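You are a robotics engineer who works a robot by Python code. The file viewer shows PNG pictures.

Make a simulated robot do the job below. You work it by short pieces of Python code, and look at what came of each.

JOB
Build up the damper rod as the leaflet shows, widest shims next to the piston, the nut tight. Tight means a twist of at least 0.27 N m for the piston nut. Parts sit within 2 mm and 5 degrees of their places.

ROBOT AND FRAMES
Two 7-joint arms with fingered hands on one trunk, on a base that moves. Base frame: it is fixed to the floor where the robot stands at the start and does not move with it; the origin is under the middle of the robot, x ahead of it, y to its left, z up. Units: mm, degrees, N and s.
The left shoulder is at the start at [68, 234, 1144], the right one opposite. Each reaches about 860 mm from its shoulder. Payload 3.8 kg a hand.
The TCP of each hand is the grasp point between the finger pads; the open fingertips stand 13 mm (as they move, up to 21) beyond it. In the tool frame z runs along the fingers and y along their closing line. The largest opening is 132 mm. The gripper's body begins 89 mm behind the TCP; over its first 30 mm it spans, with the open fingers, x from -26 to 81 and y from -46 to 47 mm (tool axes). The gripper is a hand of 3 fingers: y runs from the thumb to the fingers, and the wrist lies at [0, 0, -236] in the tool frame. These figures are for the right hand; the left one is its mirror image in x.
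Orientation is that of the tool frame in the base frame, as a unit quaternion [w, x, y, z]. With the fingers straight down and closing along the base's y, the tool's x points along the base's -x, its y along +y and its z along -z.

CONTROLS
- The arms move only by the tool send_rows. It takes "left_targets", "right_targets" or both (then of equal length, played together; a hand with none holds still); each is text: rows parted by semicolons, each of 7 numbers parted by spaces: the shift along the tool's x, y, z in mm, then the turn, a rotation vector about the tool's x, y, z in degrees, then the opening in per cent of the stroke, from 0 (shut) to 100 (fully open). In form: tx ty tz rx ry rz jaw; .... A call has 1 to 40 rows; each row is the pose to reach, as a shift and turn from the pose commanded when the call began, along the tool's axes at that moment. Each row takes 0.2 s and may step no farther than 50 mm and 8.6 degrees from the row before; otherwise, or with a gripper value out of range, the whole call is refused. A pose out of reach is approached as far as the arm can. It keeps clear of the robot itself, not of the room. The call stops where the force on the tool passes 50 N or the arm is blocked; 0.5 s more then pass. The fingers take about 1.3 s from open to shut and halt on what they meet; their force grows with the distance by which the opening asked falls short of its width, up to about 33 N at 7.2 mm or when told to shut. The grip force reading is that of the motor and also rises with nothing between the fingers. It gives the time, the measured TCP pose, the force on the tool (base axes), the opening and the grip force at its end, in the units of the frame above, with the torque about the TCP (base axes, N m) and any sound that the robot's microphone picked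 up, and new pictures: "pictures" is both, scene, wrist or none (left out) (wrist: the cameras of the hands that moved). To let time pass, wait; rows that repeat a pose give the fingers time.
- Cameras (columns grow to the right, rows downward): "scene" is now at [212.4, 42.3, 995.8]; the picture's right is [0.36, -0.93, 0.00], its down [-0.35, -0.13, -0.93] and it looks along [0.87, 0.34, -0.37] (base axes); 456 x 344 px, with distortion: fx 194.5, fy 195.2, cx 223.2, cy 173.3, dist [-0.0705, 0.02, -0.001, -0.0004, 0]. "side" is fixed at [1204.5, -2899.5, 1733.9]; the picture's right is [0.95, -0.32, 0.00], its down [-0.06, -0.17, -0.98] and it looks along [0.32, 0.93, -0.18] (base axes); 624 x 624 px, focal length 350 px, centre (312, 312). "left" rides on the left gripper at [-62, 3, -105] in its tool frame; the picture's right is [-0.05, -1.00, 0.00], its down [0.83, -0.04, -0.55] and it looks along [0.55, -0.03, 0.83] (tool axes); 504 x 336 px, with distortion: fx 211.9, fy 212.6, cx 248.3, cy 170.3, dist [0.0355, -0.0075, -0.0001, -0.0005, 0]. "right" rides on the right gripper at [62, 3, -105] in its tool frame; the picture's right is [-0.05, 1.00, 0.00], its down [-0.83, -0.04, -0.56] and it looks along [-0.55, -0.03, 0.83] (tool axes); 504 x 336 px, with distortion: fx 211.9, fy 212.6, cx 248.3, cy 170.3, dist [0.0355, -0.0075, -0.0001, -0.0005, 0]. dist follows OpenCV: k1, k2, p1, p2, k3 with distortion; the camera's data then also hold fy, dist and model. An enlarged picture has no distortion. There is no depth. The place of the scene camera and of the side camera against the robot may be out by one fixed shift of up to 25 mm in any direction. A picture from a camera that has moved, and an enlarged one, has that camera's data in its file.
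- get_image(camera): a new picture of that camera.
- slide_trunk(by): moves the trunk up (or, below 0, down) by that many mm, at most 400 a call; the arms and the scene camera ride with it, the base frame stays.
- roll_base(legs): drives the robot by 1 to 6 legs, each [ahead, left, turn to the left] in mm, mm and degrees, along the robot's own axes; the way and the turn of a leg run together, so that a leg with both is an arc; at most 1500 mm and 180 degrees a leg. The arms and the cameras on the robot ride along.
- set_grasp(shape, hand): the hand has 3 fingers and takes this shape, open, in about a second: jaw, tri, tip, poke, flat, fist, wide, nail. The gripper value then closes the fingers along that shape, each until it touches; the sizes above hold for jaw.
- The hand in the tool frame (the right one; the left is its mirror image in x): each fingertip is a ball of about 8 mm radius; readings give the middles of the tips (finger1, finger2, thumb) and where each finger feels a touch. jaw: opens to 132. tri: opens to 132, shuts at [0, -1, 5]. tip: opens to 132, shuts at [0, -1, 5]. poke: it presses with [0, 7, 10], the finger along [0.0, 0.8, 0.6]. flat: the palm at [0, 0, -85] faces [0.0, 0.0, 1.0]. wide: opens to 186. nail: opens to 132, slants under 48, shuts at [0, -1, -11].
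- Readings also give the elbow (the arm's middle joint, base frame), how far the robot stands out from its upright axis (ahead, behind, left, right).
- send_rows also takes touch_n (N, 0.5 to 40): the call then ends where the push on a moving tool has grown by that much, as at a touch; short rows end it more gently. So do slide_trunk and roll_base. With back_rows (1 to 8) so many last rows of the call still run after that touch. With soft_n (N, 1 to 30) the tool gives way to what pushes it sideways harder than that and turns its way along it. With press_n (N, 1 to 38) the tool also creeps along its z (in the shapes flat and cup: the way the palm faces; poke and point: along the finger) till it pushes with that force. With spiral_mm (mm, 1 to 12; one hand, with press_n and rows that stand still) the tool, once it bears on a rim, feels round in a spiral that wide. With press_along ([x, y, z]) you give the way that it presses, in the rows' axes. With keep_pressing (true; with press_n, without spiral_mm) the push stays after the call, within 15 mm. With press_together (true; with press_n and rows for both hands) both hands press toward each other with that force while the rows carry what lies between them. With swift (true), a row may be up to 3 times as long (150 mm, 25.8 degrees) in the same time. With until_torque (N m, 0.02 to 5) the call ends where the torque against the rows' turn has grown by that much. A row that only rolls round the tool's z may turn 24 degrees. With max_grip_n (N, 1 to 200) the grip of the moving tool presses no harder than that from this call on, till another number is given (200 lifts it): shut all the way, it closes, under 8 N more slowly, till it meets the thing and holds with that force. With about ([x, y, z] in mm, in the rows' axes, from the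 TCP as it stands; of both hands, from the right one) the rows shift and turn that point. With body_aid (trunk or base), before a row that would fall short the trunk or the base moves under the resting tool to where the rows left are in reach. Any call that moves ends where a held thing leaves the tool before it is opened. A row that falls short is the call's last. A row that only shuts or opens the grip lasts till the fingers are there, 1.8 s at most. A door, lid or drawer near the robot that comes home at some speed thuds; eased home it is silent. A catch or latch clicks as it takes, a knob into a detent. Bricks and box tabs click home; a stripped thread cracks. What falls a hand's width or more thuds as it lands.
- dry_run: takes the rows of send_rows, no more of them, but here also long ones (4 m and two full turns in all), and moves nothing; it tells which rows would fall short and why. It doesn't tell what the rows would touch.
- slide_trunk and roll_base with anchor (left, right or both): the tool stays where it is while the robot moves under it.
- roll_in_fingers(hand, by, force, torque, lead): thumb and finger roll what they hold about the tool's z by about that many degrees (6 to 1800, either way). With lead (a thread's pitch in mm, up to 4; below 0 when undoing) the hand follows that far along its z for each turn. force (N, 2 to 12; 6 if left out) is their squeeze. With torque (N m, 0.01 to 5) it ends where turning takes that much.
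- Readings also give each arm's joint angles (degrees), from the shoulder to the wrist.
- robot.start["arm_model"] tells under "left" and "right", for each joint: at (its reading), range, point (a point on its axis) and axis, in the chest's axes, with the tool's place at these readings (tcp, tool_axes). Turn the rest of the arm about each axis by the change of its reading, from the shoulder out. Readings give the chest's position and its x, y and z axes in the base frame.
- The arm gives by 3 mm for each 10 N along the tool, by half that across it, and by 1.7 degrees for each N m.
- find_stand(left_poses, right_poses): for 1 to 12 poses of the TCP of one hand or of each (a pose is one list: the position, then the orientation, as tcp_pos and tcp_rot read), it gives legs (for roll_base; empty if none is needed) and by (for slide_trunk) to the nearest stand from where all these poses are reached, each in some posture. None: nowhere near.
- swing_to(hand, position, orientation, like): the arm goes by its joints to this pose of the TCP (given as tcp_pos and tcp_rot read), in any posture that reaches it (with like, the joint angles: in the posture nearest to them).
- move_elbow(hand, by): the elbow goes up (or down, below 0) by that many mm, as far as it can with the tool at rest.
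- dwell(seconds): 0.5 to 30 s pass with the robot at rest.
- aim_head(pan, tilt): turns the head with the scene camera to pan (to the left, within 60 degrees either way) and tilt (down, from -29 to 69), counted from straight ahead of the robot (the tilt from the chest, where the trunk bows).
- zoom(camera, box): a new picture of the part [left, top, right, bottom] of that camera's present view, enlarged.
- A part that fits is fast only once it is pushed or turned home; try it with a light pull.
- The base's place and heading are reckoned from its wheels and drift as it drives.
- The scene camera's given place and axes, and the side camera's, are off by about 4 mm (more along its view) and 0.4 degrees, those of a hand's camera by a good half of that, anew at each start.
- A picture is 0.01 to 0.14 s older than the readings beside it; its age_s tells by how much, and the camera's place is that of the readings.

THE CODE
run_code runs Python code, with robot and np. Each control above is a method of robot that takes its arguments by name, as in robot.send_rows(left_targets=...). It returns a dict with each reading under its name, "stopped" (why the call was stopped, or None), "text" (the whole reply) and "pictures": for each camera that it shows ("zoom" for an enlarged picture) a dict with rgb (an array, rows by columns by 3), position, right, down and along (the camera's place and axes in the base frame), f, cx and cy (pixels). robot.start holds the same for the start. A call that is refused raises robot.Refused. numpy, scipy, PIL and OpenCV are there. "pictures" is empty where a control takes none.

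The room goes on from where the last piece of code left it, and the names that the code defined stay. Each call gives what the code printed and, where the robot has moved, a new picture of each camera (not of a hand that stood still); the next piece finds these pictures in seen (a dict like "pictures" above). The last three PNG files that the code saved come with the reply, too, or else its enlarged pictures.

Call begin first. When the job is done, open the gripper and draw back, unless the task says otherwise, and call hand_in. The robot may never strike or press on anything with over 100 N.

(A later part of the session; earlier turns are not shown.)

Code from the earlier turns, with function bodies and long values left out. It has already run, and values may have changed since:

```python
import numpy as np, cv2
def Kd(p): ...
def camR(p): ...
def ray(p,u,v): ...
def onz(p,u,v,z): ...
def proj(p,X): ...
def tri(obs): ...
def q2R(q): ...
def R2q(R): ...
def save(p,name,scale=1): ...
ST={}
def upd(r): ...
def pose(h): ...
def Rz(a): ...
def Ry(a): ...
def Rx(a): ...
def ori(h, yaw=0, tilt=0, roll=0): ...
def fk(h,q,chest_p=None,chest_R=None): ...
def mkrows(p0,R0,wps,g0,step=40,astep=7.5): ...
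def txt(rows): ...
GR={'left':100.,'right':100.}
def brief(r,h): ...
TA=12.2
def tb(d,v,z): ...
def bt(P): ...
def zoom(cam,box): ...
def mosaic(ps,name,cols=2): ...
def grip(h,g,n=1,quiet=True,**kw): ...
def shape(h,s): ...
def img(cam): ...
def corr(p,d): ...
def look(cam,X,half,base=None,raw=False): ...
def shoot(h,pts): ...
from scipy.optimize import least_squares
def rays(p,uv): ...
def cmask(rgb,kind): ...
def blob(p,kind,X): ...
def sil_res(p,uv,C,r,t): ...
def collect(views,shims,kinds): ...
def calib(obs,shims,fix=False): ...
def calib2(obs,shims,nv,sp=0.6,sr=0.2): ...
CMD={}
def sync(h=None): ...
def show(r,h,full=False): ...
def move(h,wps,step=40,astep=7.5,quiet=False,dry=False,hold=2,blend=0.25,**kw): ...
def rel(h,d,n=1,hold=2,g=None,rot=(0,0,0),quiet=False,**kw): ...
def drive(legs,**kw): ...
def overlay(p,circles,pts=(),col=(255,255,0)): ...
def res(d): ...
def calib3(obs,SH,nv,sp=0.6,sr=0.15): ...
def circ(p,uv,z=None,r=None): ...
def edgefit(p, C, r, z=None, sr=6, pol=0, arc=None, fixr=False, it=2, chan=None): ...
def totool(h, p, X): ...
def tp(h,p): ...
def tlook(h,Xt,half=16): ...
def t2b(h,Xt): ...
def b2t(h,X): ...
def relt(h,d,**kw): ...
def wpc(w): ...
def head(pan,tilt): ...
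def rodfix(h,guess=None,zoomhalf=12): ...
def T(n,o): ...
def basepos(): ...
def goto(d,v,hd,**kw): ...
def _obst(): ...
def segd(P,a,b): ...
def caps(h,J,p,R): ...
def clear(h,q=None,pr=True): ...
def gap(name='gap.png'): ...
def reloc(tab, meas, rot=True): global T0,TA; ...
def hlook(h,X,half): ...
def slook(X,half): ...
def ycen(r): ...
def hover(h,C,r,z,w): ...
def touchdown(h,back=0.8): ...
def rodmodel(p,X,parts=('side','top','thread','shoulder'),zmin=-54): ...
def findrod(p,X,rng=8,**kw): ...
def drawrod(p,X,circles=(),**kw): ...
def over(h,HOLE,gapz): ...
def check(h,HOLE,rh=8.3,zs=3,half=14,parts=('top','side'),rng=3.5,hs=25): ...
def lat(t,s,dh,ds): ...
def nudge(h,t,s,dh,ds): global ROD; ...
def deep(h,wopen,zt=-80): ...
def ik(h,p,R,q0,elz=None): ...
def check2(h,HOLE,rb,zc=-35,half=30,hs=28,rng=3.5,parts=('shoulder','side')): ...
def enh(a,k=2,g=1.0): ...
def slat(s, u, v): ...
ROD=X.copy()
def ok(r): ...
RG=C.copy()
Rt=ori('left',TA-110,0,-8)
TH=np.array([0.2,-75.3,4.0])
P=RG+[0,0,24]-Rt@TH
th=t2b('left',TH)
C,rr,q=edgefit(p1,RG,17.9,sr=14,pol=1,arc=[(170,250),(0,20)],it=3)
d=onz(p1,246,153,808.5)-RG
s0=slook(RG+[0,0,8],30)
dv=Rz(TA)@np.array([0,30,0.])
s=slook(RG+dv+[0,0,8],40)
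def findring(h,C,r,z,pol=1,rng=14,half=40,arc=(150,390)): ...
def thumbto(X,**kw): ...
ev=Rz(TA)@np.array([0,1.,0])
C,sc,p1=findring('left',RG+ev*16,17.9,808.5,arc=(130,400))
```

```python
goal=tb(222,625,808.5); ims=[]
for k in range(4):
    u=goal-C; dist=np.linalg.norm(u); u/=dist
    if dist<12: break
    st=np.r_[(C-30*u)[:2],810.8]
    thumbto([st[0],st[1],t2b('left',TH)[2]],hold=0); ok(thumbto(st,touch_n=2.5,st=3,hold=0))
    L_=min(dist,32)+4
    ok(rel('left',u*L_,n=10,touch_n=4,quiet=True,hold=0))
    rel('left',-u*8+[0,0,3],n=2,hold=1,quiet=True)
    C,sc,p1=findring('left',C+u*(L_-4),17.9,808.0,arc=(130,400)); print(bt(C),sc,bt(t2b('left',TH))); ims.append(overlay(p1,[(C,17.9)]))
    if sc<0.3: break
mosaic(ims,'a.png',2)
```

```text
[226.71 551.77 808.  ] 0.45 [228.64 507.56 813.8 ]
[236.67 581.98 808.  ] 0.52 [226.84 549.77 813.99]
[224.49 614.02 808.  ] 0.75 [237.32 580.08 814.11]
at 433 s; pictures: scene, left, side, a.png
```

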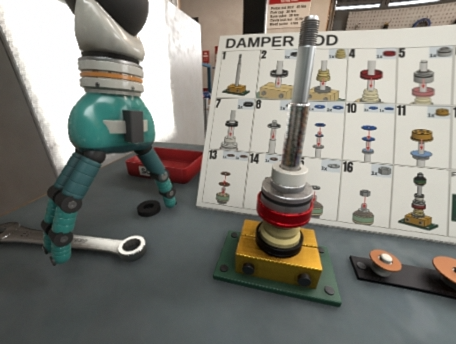

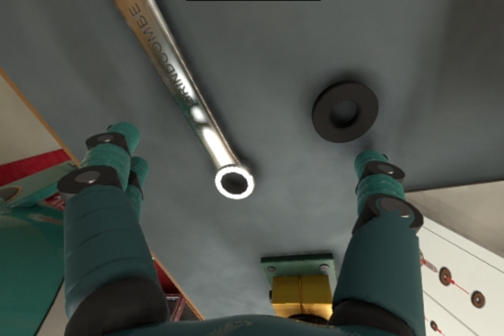

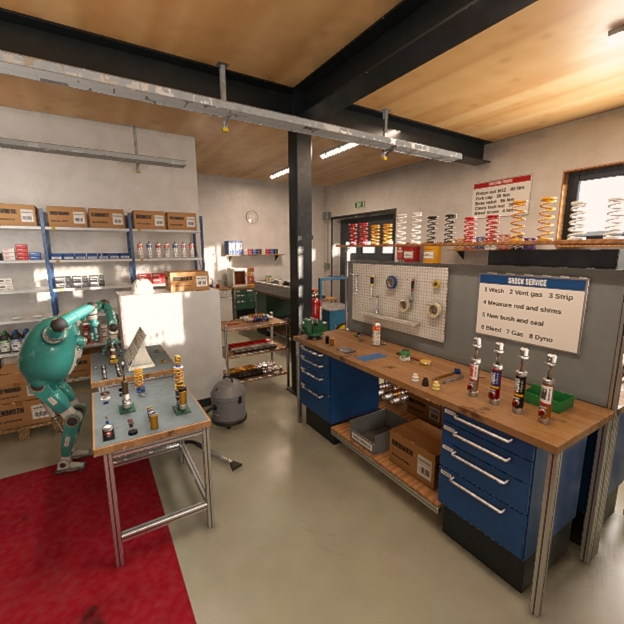

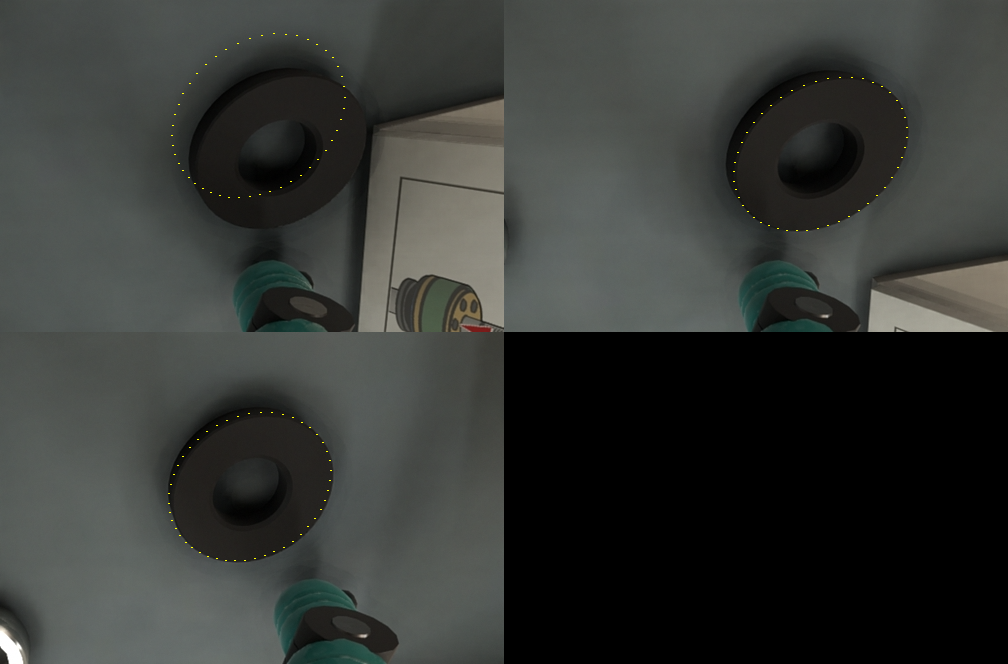

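```python
ok(rel('left',[0,0,60],n=3,quiet=True))
ok(move('left',[([C[0],C[1],870],ori('left',TA-20),None)],quiet=True))
shape('left','nail'); grip('left',wpc(46))
hover('left',C,17.9,825,46)
C,sc,p1=findring('left',C,17.9,808.5,rng=6,half=30,arc=(180,360)); print(bt(C),sc,b2t('left',C))
assert sc>0.5
hover('left',C,17.9,812,46)
r=rel('left',[0,0,-16],n=12,hold=0,touch_n=2.5); print(ST['left_fingertips'])
pa=tlook('left',[0,1,-6],36); head(45,25); s=slook(C,45)
mosaic([pa,s],'a.png')
```

```text
[227.61 611.97 808.5 ] 0.99 [ 3.65  1.86 16.49]
stop=Y:stopped in row 12 (left hand): the force on the tool changed by as much as was asked; the commanded pose now l p=[540.1 489.5 798.7] F=[-0.5, -0.2, 1.6] T=[0.0, -0.01, -0.04] w=43.9 gf=0.1
   | left_touch: [-, [13.3, 26.9, -3.3], -]
[[-11.5, 30.4, -11.0], [11.8, 31.2, -11.3], [0.1, -31.4, -11.1]]
at 447 s; pictures: scene, left, side, a.png
```

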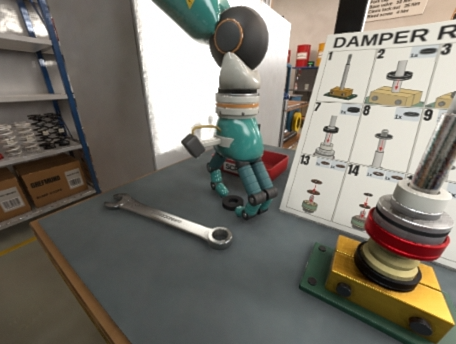

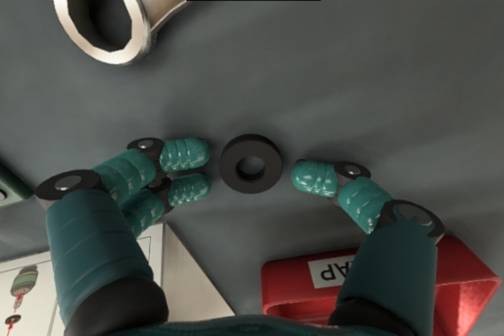

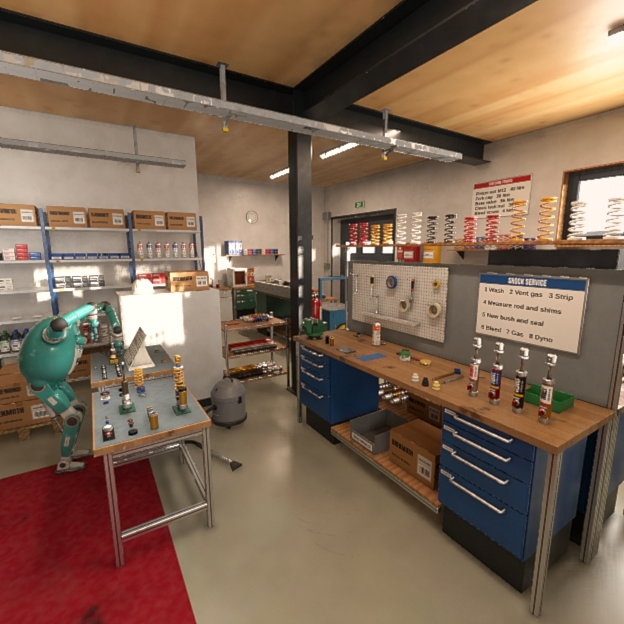

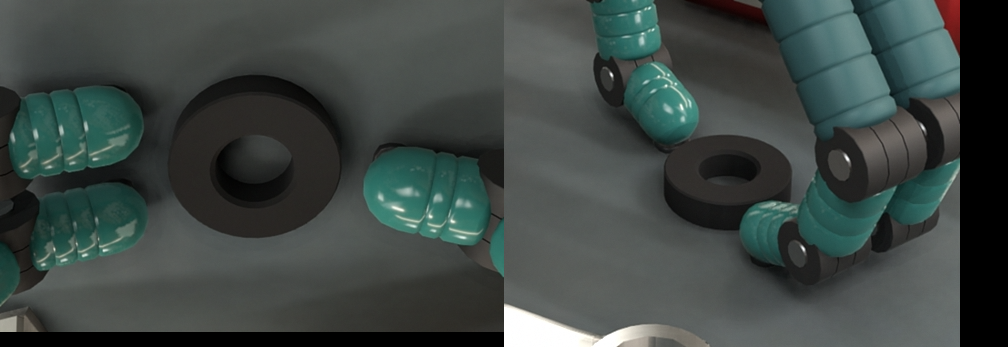

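```python
r=upd(robot.send_rows(left_targets=txt([[0,0,0,0,0,0,GR['left']]]*3),press_n=3)); show(r,'left')
r=upd(robot.send_rows(left_targets=txt([[0,0,0,0,0,0,0]]*4),press_n=3,max_grip_n=5)); GR['left']=0; sync('left'); show(r,'left'); print(ST['left_fingertips'])
pa=tlook('left',[0,1,-6],26)
r=rel('left',[0,0,16],n=2)
pb=tlook('left',[0,1,-6],26); s=slook(CMD['left'][0]+[0,0,6],30)
r=upd(robot.dwell(seconds=6)); show(r,'left')
pc=tlook('left',[0,1,-6],26)
mosaic([pa,pb,pc,s],'a.png',2)
```

```text
stop=None p=[540.  489.8 798.8] F=[0.44, 0.42, 2.28] T=[-0.06, -0.03, 0.02] w=44.2 gf=0.0
   | left_touch: [-, [13.2, 27.0, -2.5], -]
stop=None p=[539.1 489.7 795.6] F=[-0.32, -0.57, 1.79] T=[0.0, -0.04, -0.01] w=30.0 gf=5.1
   | left_touch: [[-10.2, 16.8, -9.3], [8.6, 16.6, -7.2], [-0.9, -18.0, -11.9]]
[[-11.6, 24.1, -10.8], [11.5, 19.6, -10.9], [-0.3, -25.3, -11.4]]
stop=None p=[539.5 490.4 810.5] F=[-0.13, 0.04, 0.41] T=[0.0, 0.0, 0.01] w=29.5 gf=4.9
   | left_touch: [[-9.1, 16.2, -11.5], [6.8, 14.2, -9.0], [-1.0, -17.2, -12.3]]
stop=None p=[539.4 490.5 810.3] F=[-0.08, -0.08, -0.12] T=[0.02, 0.03, 0.06] w=29.5 gf=5.2
   | left_touch: [[-9.2, 16.2, -11.8], [7.5, 14.8, -9.4], [-0.4, -18.1, -11.7]]
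at 456 s; pictures: scene, left, side, a.png
```

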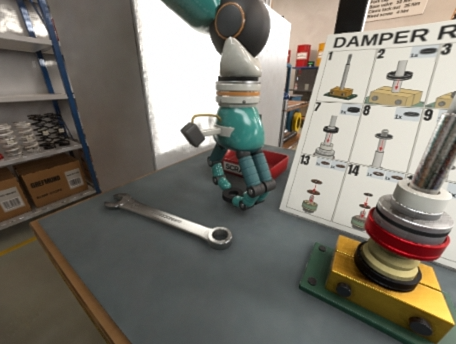

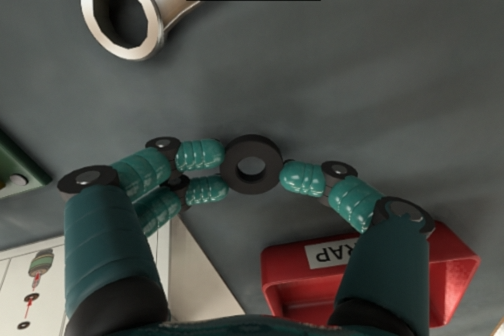

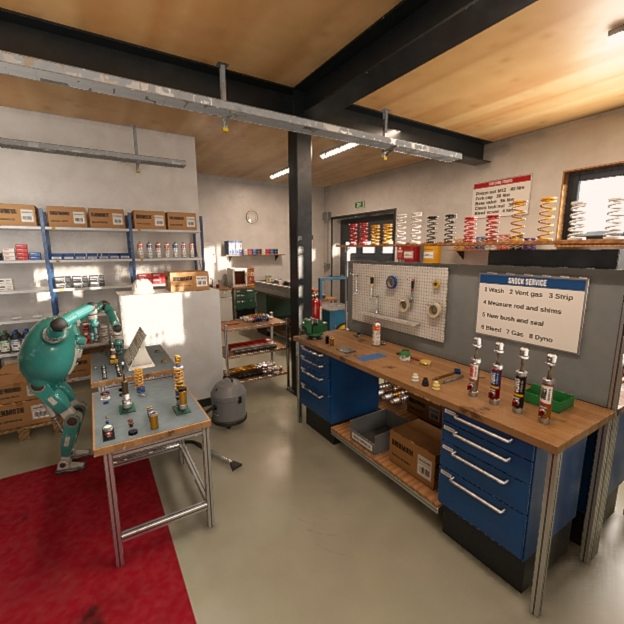

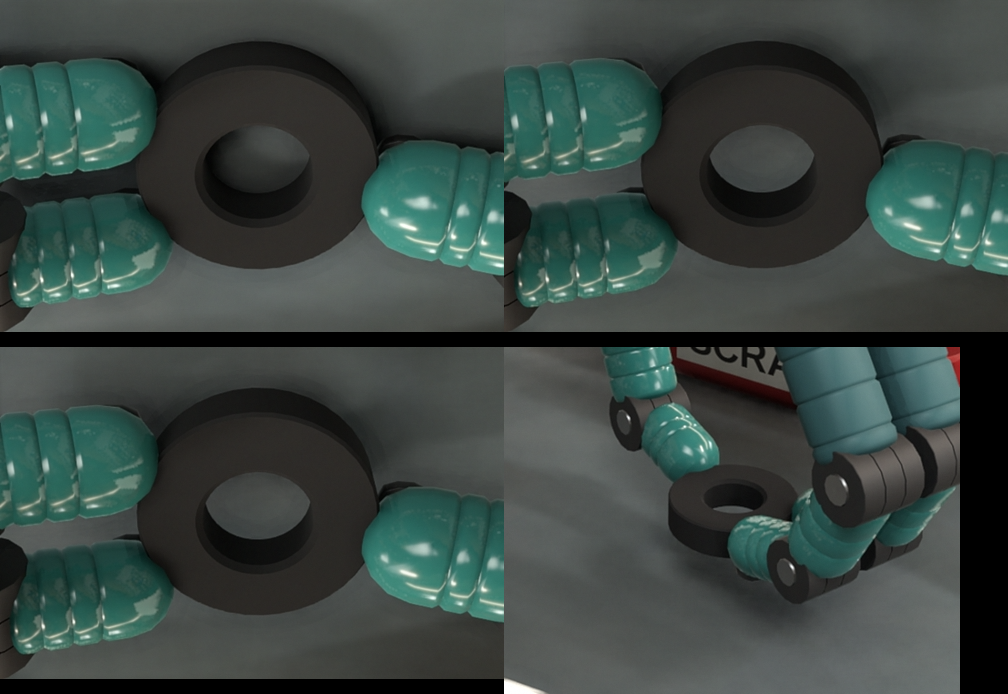

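```python
Ho,ro,q=edgefit(pc,[-0.5,0.3,-12.8],17.9,sr=12,pol=1,arc=[(225,315)],it=3); print(Ho,ro,q)
Rg=ori('left',TA-80); head(8,8)
ok(move('left',[(tb(215,600,900),None,None),(tb(190,540,1050),Rg,None),(ROD-Rg@np.array([-32,1,16.]),None,None)],step=18))
t1=hlook('left',ROD-[0,0,15],18); X,sc=findrod(t1,ROD,rng=8); print(bt(X),sc); ROD=X.copy()
t0=tlook('left',[0,1,-8],24); Ho,ro,q=edgefit(t0,Ho,17.9,sr=8,pol=1,arc=[(225,315)],it=3); print(Ho,ro,q)
mosaic([drawrod(t1,X),overlay(t0,[(Ho,ro)])],'b.png')
assert sc>0.6 and q>0.8
HOLE=np.array([Ho[0],Ho[1],-4.8])
ok(over('left',HOLE,6))
t,s,X=check2('left',HOLE,17.9,zc=-20,half=26,parts=('shoulder',))
```

```text
[ -2.87   0.3  -12.8 ] 17.74103956564635 1.0
stop=None p=[ 543.7  260.3 1043.7] F=[0.01, -0.15, -0.45] T=[-0.02, -0.04, -0.01] w=28.7 gf=5.0 q=[143.5, 52.0, -98.9, 113.5, -56.7, 73.3, 101.3] el=[ 162.16  678.89 1348.  ]
   | left_touch: [[-9.2, 16.4, -11.5], [6.2, 15.0, -9.4], [-0.8, -18.9, -12.4]]
[ 169.87  415.38 1028.  ] 0.74
[ -3.51   0.21 -12.8 ] 17.97734234474791 0.95
rod-hole (tool) [ 0.61 -0.82  6.  ] 0.99
at 465 s; pictures: scene, left, side, b.png, a.png
```

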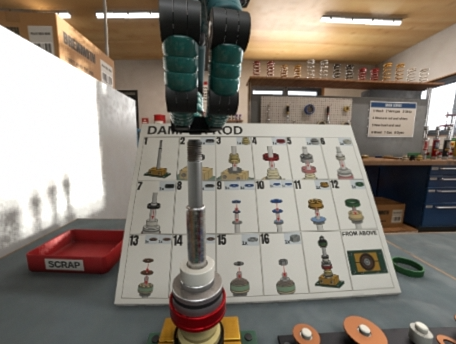

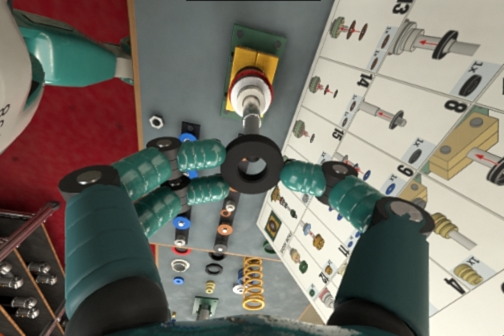

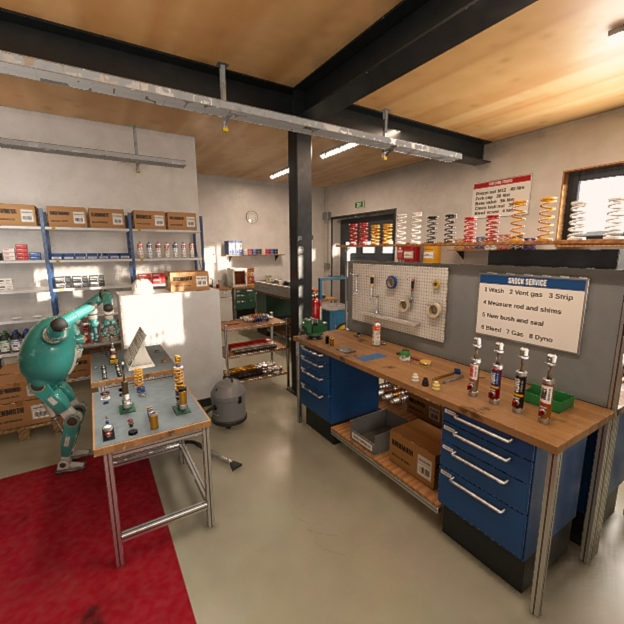

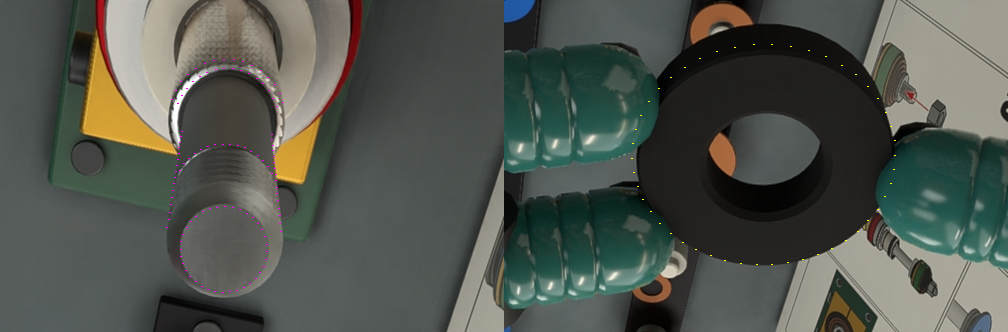

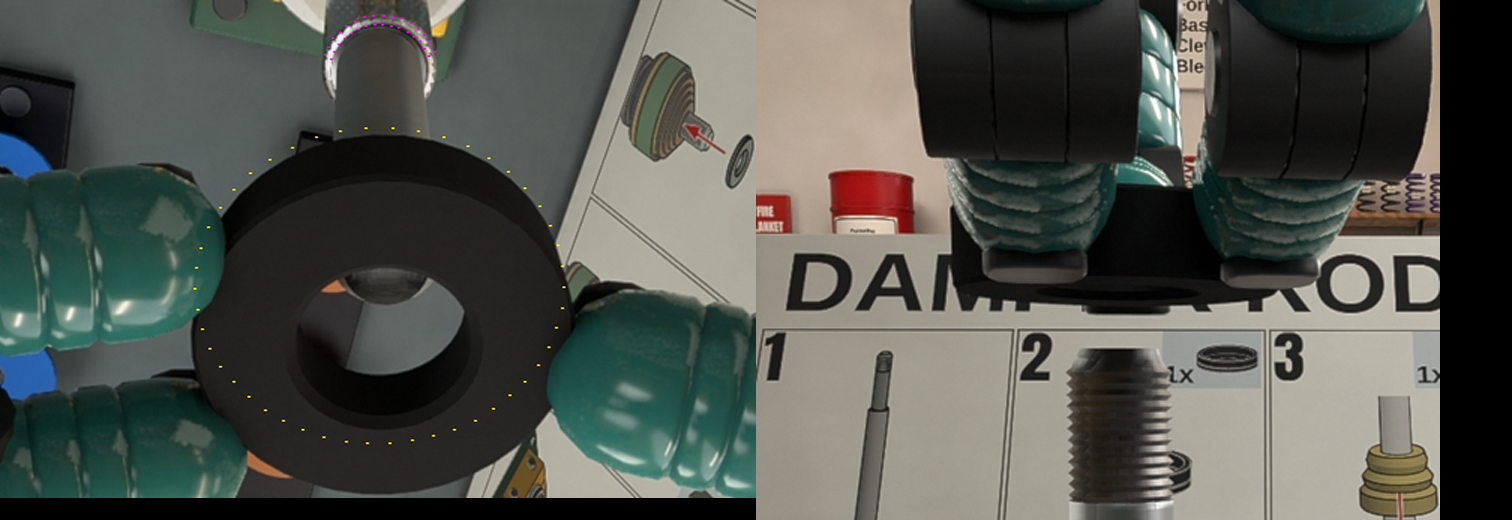

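```python
nudge('left',t,s,0.5,0.2)
ok(rel('left',[0,0,-14],n=7,touch_n=2.5,hold=0,quiet=True))
ok(rel('left',[0,0,-42],n=14,touch_n=2.5,hold=1))
t,s,X=check2('left',HOLE,17.9,zc=20,half=22,parts=('thread','side'))
```

```text
stop=None p=[528.7 282.6 972.8] F=[0.3, -0.3, -0.6] T=[-0.01, -0.01, 0.0] w=28.3 gf=5.5
   | left_touch: [[-8.4, 16.6, -11.4], [7.0, 15.8, -8.9], [-1.2, -17.0, -12.1]]
rod-hole (tool) [ -0.04  -1.33 -50.  ] 0.77
at 471 s; pictures: scene, left, side, a.png
```

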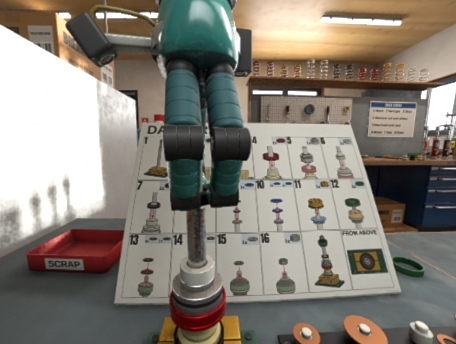

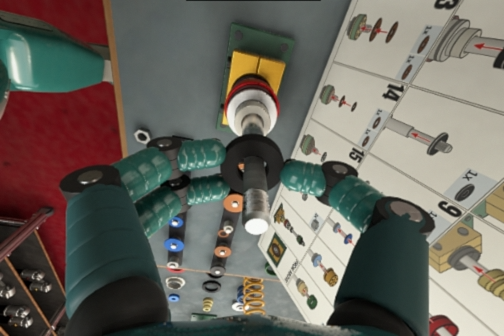

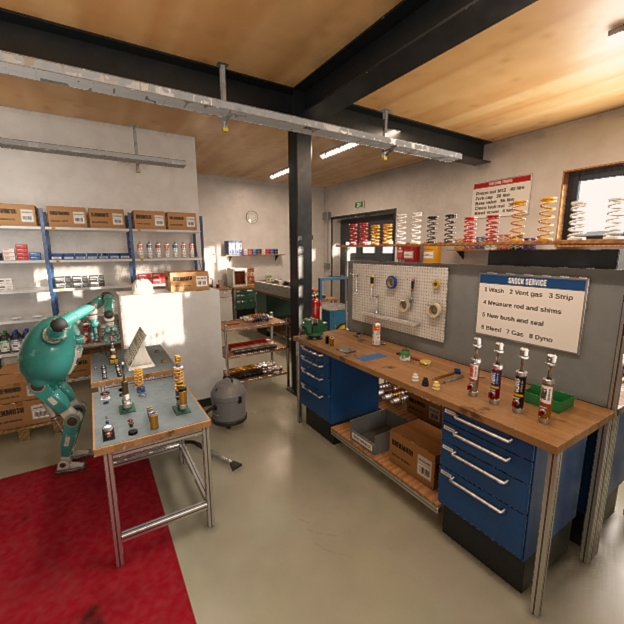

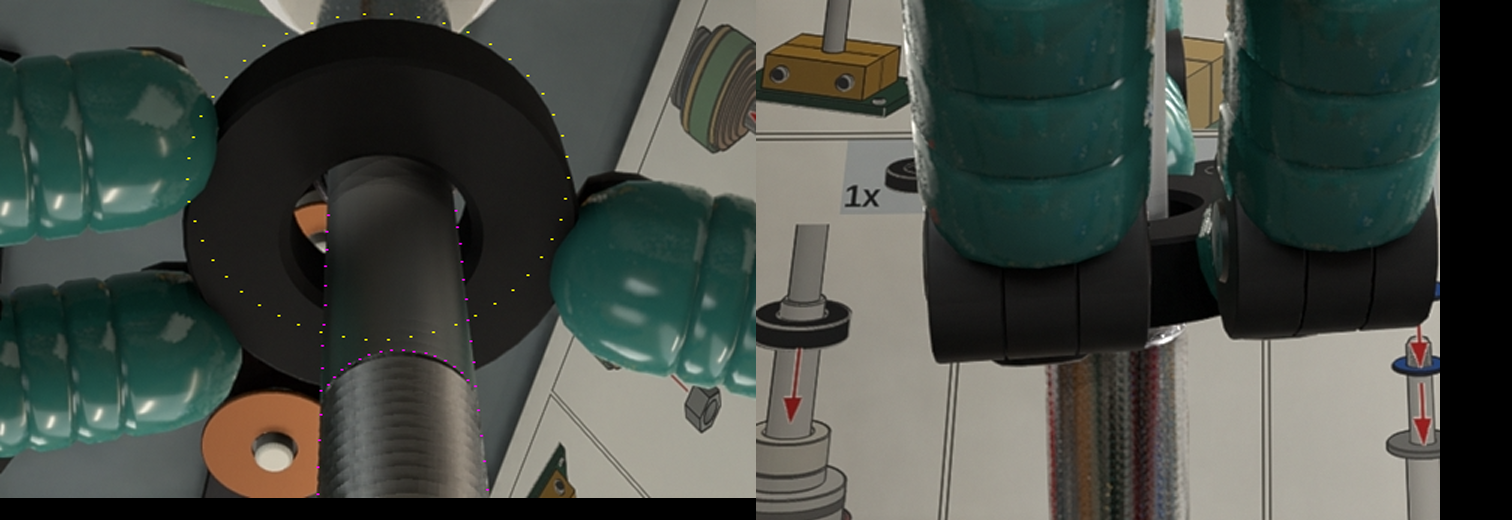

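```python
nudge('left',t,s,1.1,-0.3)
res_=deep('left',45,zt=-79); print(res_)
head(8,25)
s1=slook([ROD[0],ROD[1],905],50); save(s1,'a.png',2)
```

```text
stop=None p=[530.9 281.3 949.5] F=[-0.02, -0.33, -0.34] T=[0.0, -0.01, -0.02] w=27.8 gf=5.2
   | left_touch: [[-9.1, 16.4, -11.2], [6.2, 16.0, -10.8], [-1.1, -18.1, -11.9]]
stop=None p=[531.  281.3 949.8] F=[-0.11, 0.01, -0.04] T=[0.01, 0.03, 0.02] w=43.3 gf=0.0
stop=None p=[ 530.1  281.5 1074.1] F=[-0.05, 0.22, 0.15] T=[-0.02, -0.02, 0.02] w=43.3 gf=0.0
True
at 484 s; pictures: scene, left, side, a.png
```

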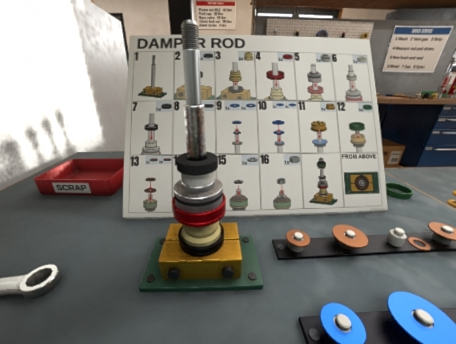

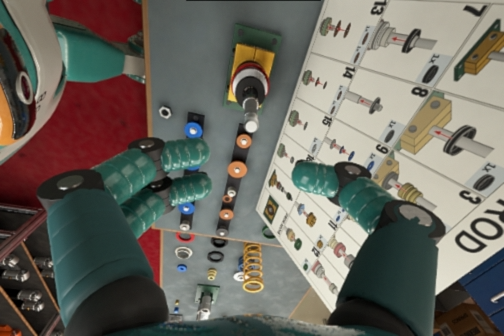

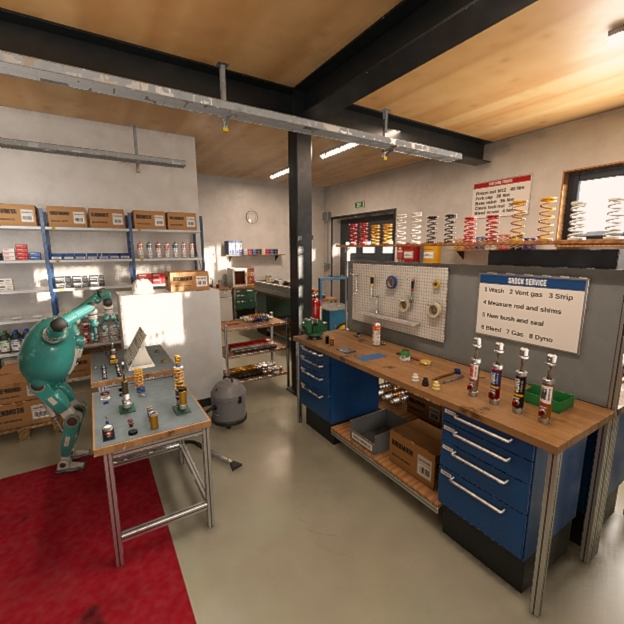

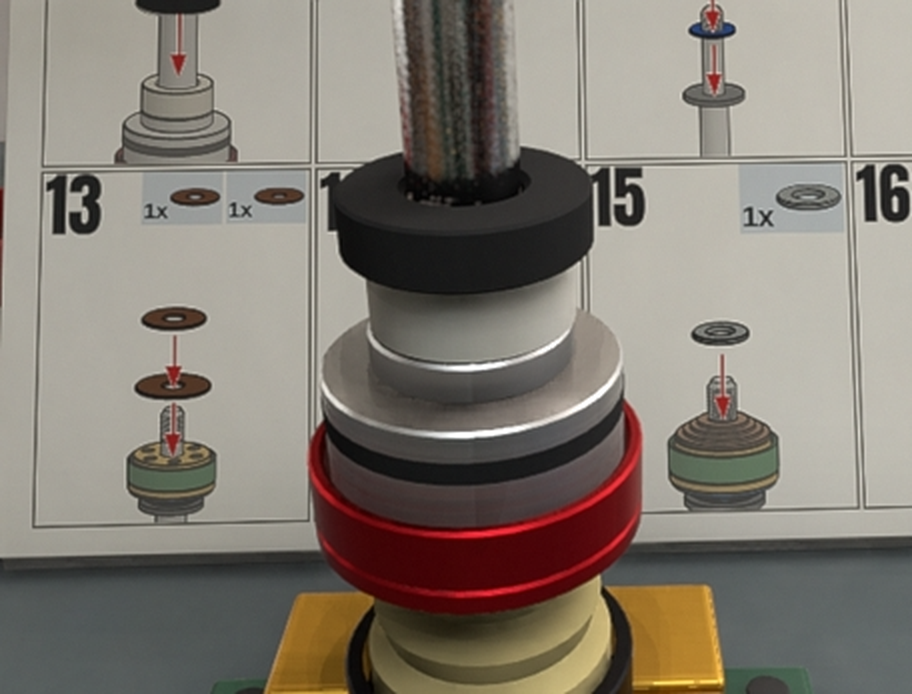

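```python
ok(move('left',[(tb(171,450,1090),None,None),(tb(110,660,1090),ori('left',TA-45),None)],quiet=True))
head(-27,0)
b=img('scene'); cam=bt(b['position']); print(cam)
yw=np.degrees(np.arctan2(250-cam[1],190-cam[0]))
ok(move('right',[(tb(190,250,1080),ori('right',TA+yw),None),(tb(190,250,cam[2]-8),None,None)]))
ims=[]
for s_,w in (('jaw',30),('nail',40),('nail',26),('nail',14)):
    if ST['right_shape']!=s_: shape('right',s_)
    grip('right',wpc(w),n=2); print(s_,w,ST['right_grip_width'],ST['right_fingertips'])
    z=slook(t2b('right',[0,0,-8]),30); ims.append(cv2.resize(overlay(z,[],[t2b('right',f) for f in ST['right_fingertips']]),None,fx=1.6,fy=1.6,interpolation=cv2.INTER_CUBIC))
mosaic(ims,'a.png',2)
```

```text
[  -0.94  331.32 1045.3 ]
stop=None p=[ 584.7  126.7 1037.3] F=[-0.08, 0.68, 0.27] T=[0.02, 0.01, 0.01] w=41.8 gf=0.0 q=[117.6, 60.7, -72.5, 114.0, 109.5, -92.7, 3.6] el=[  63.66  -23.24 1251.6 ]
jaw 30 30.8 [[11.8, 22.1, 4.9], [-11.5, 22.7, 5.2], [0.3, -24.3, 3.7]]
nail 40 40.1 [[11.4, 28.1, -11.4], [-12.4, 27.0, -10.4], [-0.2, -30.0, -11.5]]
nail 26 26.7 [[12.2, 20.1, -11.5], [-11.9, 20.1, -10.9], [0.2, -22.6, -12.5]]
nail 14 14.5 [[11.8, 15.0, -10.8], [-11.1, 14.8, -10.7], [0.0, -17.0, -11.8]]
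at 497 s; pictures: scene, right, left, side, a.png
```

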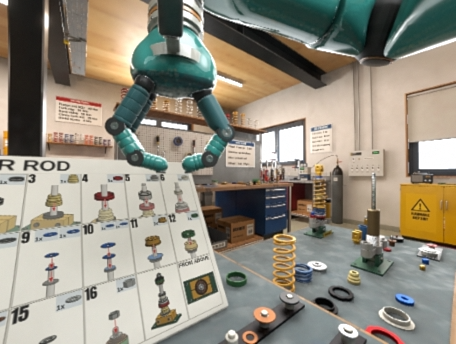

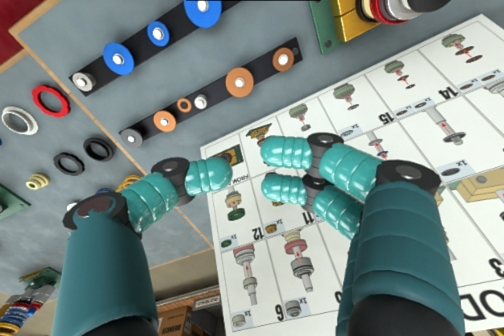

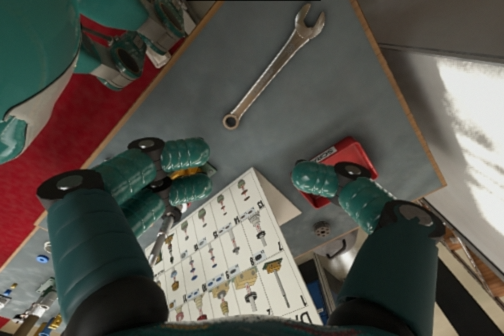

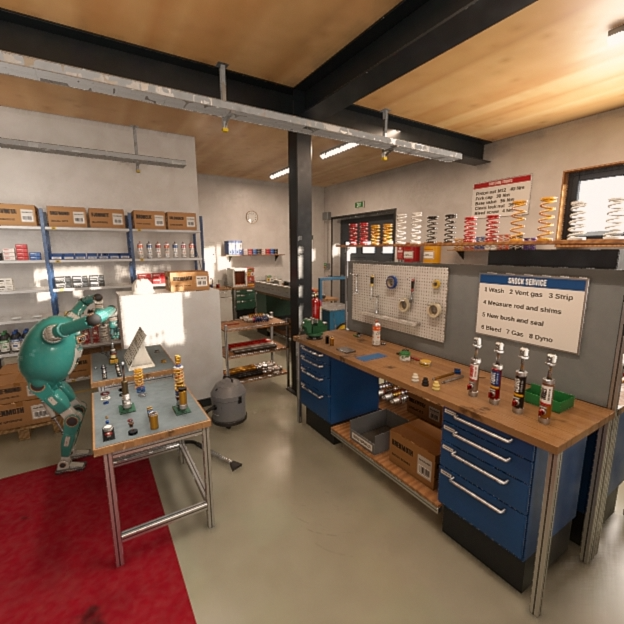

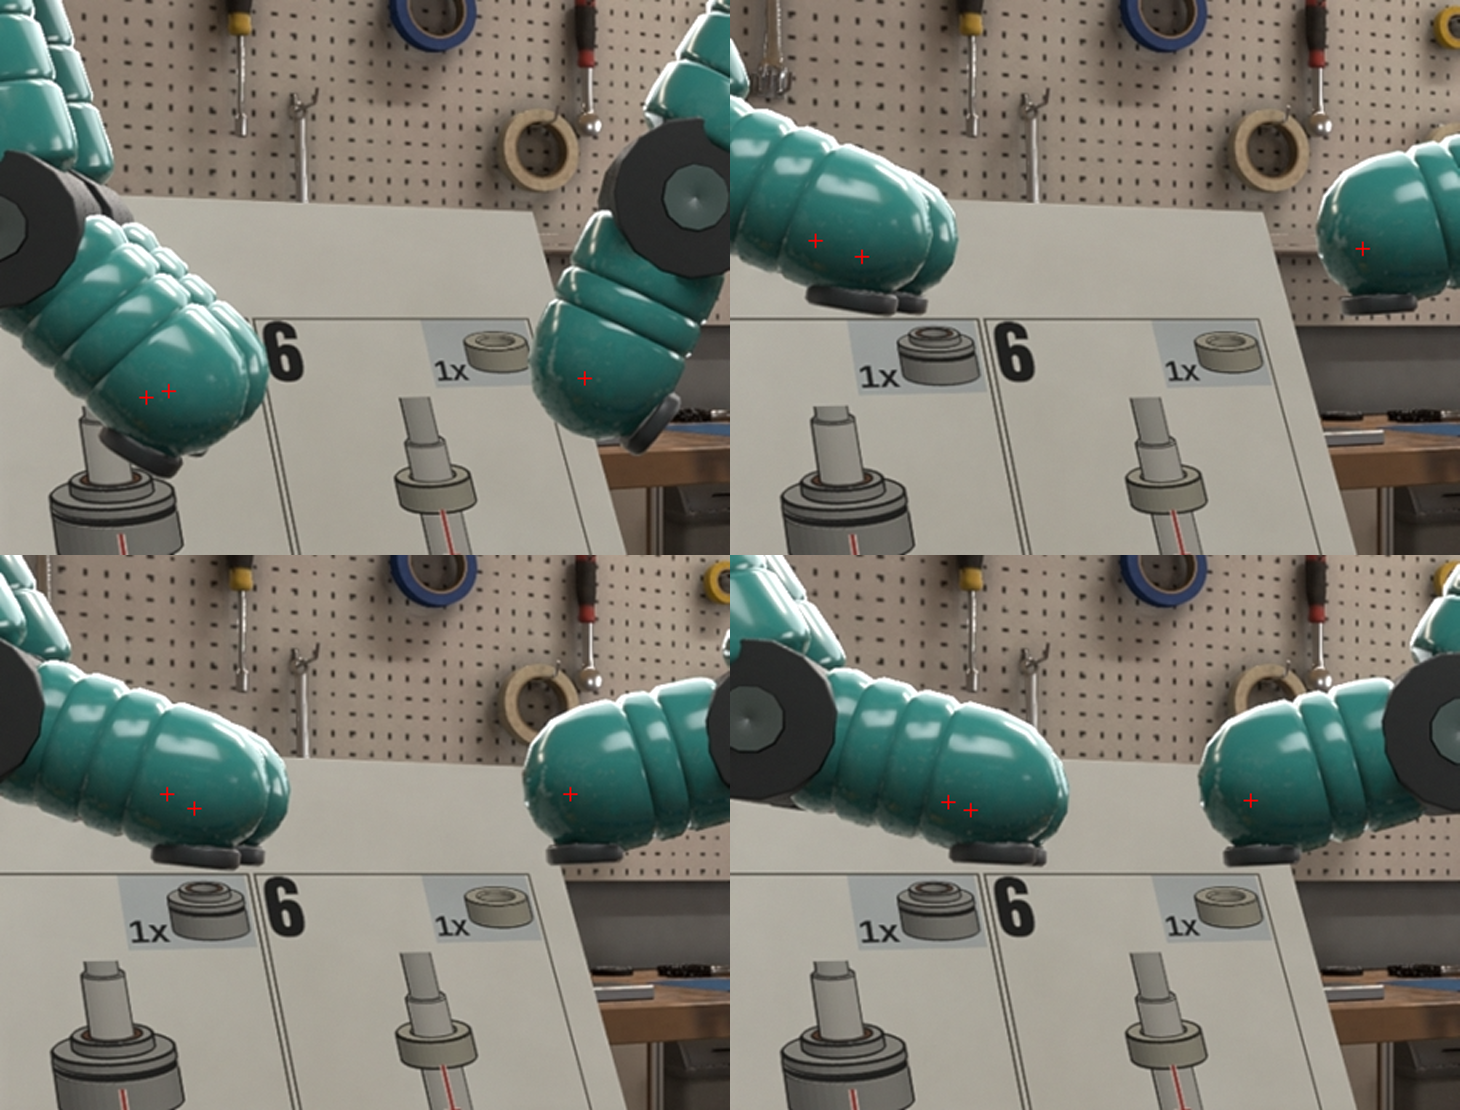

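```python
shape('right','jaw'); grip('right',wpc(46))
RS=ori('right',TA+90)
ok(move('right',[(tb(180,120,950),ori('right',TA+60),None),(tb(192,45,870),RS,None)],step=30)); clear('right')
W=tb(192,38,822); p1=hlook('right',W,28); head(-45,35); s=slook(W,30)
mosaic([overlay(p1,[(W,15)]),s],'a.png')
```

```text
stop=None p=[632.3 -74.5 869.6] F=[0.14, -0.24, -0.12] T=[0.02, 0.01, 0.01] w=46.0 gf=0.2 q=[87.8, 83.8, -73.9, 113.8, 91.6, -78.1, -139.2] el=[ -45.91 -122.28 1167.8 ]
clear {'leaflet': (121, 'palm'), 'rod': (339, 'wrist'), 'spring': (74, 'cam')}
at 505 s; pictures: scene, right, side, a.png
```

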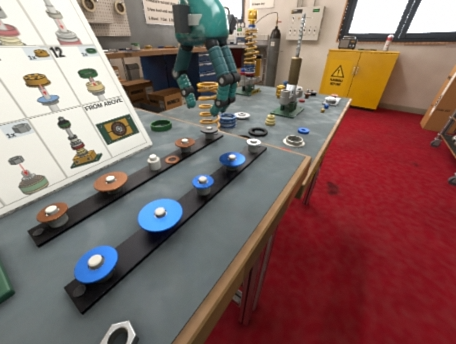

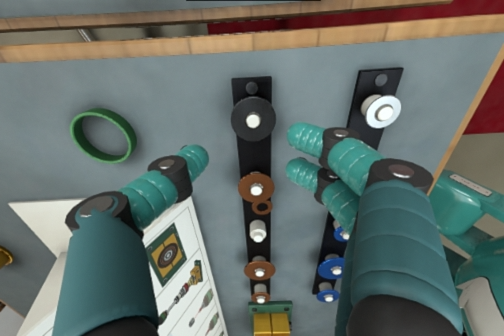

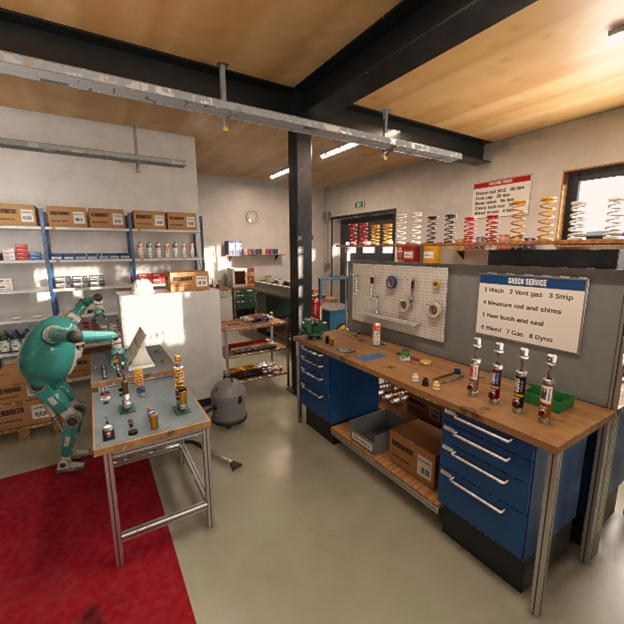

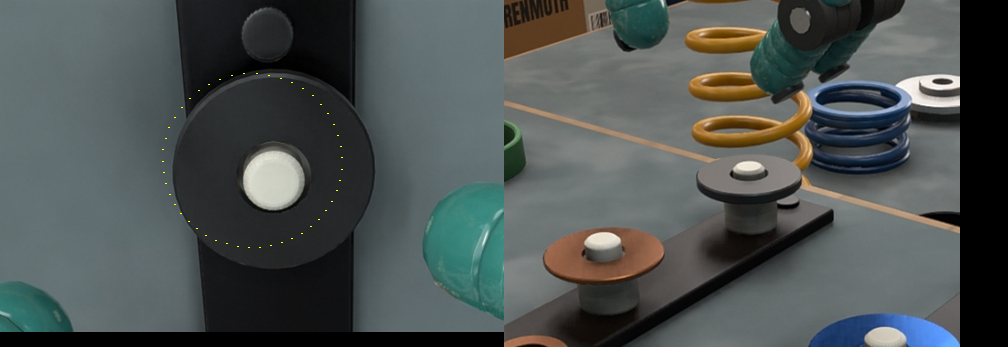

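```python
def discfit(p,C,r,t=1.2,sr=8,chan=None,pol=0,excl=None,free='z',it=3):
    # silhouette of a disc with top centre C: far half on the top face, near half on the bottom face
    g=np.asarray(p['rgb']).astype(np.float32); g=g.mean(2) if chan is None else g@np.array(chan,np.float32)
    g=cv2.GaussianBlur(g,(0,0),0.9); C=np.array(C,float); a=np.radians(np.arange(0,360,3.)); E=np.c_[np.cos(a),np.sin(a),0*a]
    rgb=cv2.GaussianBlur(np.asarray(p['rgb']).astype(np.float32),(0,0),1.0); teal=((rgb[...,1]-rgb[...,0]>0.38*rgb[...,1])&(rgb[...,2]<1.12*rgb[...,1])&(rgb[...,2]>0.72*rgb[...,1])).astype(np.uint8); teal=cv2.dilate(teal,np.ones((9,9),np.uint8))
    for k in range(it):
        o=p['position']; near=((o-C)[:2]@E[:,:2].T>r); sg=np.sign(o[2]-C[2]); P=C+r*E-np.outer(near,[0,0,sg*t])
        uv=proj(p,P); n=proj(p,P+.1*E)-uv; n/=np.linalg.norm(n,axis=1)[:,None]
        s=np.arange(-sr,sr+.01,.25); XY=uv[:,None,:]+s[None,:,None]*n[:,None,:]
        prof=cv2.remap(g,XY[...,0].astype(np.float32),XY[...,1].astype(np.float32),cv2.INTER_LINEAR,borderMode=cv2.BORDER_REPLICATE)
        d=np.gradient(prof,axis=1); d=np.abs(d) if pol==0 else d*pol
        j=d.argmax(1); pts=uv+s[j][:,None]*n; st=d.max(1); m=st>0.2*np.median(st)
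        m&=cv2.remap(teal,pts[:,:1].astype(np.float32),pts[:,1:].astype(np.float32),cv2.INTER_NEAREST).ravel()==0
        o,w=rays(p,pts[m]); zz=-near[m]*sg*t
        def f(y):
            z=(y[2] if free=='z' else C[2])+zz; X=o+w*((z-o[2])/w[:,2])[:,None]
            return np.hypot(X[:,0]-y[0],X[:,1]-y[1])-(r if free=='z' else y[2])
        q=least_squares(f,[C[0],C[1],C[2] if free=='z' else r],loss='cauchy',f_scale=0.08)
        C[:2]=q.x[:2]
        if free=='z': C[2]=q.x[2]
        else: r=q.x[2]
        sr=max(2.5,sr/2)
    return C,r,round(float(np.sum(np.abs(q.fun)<0.15)/len(a)),2)
COP=(1,0,-1); BLU=(-1,0,1)
out=[];ims=[]
for nm,v,r0,t_,ch,pol in (('wash',38,17,3,None,0),('c34',104,17,1.2,COP,-1),('c40',236,20,1.2,COP,-1),('c28',302,14,1.2,COP,-1)):
    C0=tb(188.5,v+3,821.5+(t_-1.2)); p=hlook('right',C0,26)
    C,r_,q=discfit(p,C0,r0,t_,sr=22,chan=ch,pol=pol,free='r',it=4); Cz,_,q2=discfit(p,C,r0,t_,sr=3,chan=ch,pol=pol)
    print(nm,bt(C),round(r_,2),q,'| r fixed',bt(Cz),q2); out.append(C); ims.append(overlay(p,[(C,r_)]))
print(np.linalg.norm(np.diff(np.array(out)[:,:2],axis=0),axis=1),CMD['right'][0],pose('right')[0])
mosaic(ims,'a.png',2)
```

```text
Traceback (most recent call last):
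  File "code93", line 29, in <module>
    C,r_,q=discfit(p,C0,r0,t_,sr=22,chan=ch,pol=pol,free='r',it=4); Cz,_,q2=discfit(p,C,r0,t_,sr=3,chan=ch,pol=pol)
           ~~~~~~~^^^^^^^^^^^^^^^^^^^^^^^^^^^^^^^^^^^^^^^^^^^^^^^^
  File "code93", line 15, in discfit
    o,w=rays(p,pts[m]); zz=-near[m]*sg*t
                           ^^^^^^^^
TypeError: The numpy boolean negative, the `-` operator, is not supported, use the `~` operator or the logical_not function instead.
at 505 s; pictures: 839_zoom.png
```

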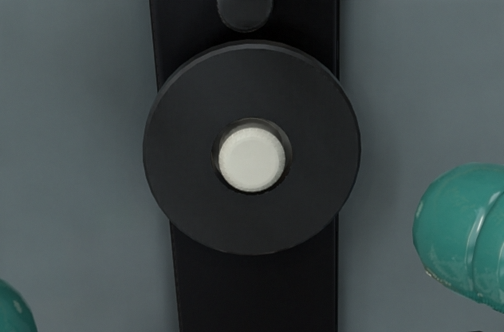

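```python
helper12 = r'''
def discfit(p,C,r,t=1.2,sr=8,chan=None,pol=0,free='z',it=3):
    g=np.asarray(p['rgb']).astype(np.float32); g=g.mean(2) if chan is None else g@np.array(chan,np.float32)
    g=cv2.GaussianBlur(g,(0,0),0.9); C=np.array(C,float); a=np.radians(np.arange(0,360,3.)); E=np.c_[np.cos(a),np.sin(a),0*a]
    rgb=cv2.GaussianBlur(np.asarray(p['rgb']).astype(np.float32),(0,0),1.0); teal=((rgb[...,1]-rgb[...,0]>0.38*rgb[...,1])&(rgb[...,2]<1.12*rgb[...,1])&(rgb[...,2]>0.72*rgb[...,1])).astype(np.uint8); teal=cv2.dilate(teal,np.ones((9,9),np.uint8))
    for k in range(it):
        o=p['position']; near=((o-C)[:2]@E[:,:2].T>r).astype(float); sg=np.sign(o[2]-C[2]); P=C+r*E-np.outer(near,[0,0,sg*t])
        uv=proj(p,P); n=proj(p,P+.1*E)-uv; n/=np.linalg.norm(n,axis=1)[:,None]
        s=np.arange(-sr,sr+.01,.25); XY=uv[:,None,:]+s[None,:,None]*n[:,None,:]
        prof=cv2.remap(g,XY[...,0].astype(np.float32),XY[...,1].astype(np.float32),cv2.INTER_LINEAR,borderMode=cv2.BORDER_REPLICATE)
        d=np.gradient(prof,axis=1); d=np.abs(d) if pol==0 else d*pol
        j=d.argmax(1); pts=uv+s[j][:,None]*n; st=d.max(1); m=st>0.2*np.median(st)
        m&=cv2.remap(teal,pts[:,:1].astype(np.float32),pts[:,1:].astype(np.float32),cv2.INTER_NEAREST).ravel()==0
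        o,w=rays(p,pts[m]); zz=-near[m]*sg*t
        def f(y):
            z=(y[2] if free=='z' else C[2])+zz; X=o+w*((z-o[2])/w[:,2])[:,None]
            return np.hypot(X[:,0]-y[0],X[:,1]-y[1])-(r if free=='z' else y[2])
        q=least_squares(f,[C[0],C[1],C[2] if free=='z' else r],loss='cauchy',f_scale=0.08 if k else 0.4)
        C[:2]=q.x[:2]
        if free=='z': C[2]=q.x[2]
        else: r=q.x[2]
        sr=max(2.5,sr/2)
    return C,r,round(float(np.sum(np.abs(q.fun)<0.15)/len(a)),2)
COP=(1,0,-1); BLU=(-1,0,1)
'''
open('helpers.py','a').write(helper12); exec(helper12)
out=[];ims=[]
for nm,v,r0,t_,ch,pol in (('wash',38,17,3,None,0),('c34',104,17,1.2,COP,-1),('c40',236,20,1.2,COP,-1),('c28',302,14,1.2,COP,-1)):
    C0=tb(188.5,v+3,821.5+(t_-1.2)); p=hlook('right',C0,26)
    C,r_,q=discfit(p,C0,r0,t_,sr=22,chan=ch,pol=pol,free='r',it=4); Cz,_,q2=discfit(p,C,r0,t_,sr=3,chan=ch,pol=pol)
    print(nm,bt(C),round(r_,2),q,'| r fixed',bt(Cz),q2); out.append(C); ims.append(overlay(p,[(C,r_)]))
print(np.linalg.norm(np.diff(np.array(out)[:,:2],axis=0),axis=1),CMD['right'][0],pose('right')[0])
mosaic(ims,'a.png',2)
```

```text
wash [188.53  39.51 823.3 ] 16.85 0.94 | r fixed [188.52  40.03 821.91] 0.92
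c34 [188.29 105.86 821.5 ] 16.75 0.72 | r fixed [188.27 107.79 819.16] 0.75
c40 [187.83 239.57 821.5 ] 19.6 0.57 | r fixed [187.81 244.35 818.64] 0.64
c28 [187.49 306.97 821.5 ] 13.63 0.35 | r fixed [187.48 315.52 817.46] 0.35
[ 66.36 133.71  67.41] [631.68 -72.8  869.9 ] [632.3 -74.5 869.9]
at 505 s; pictures: a.png
```

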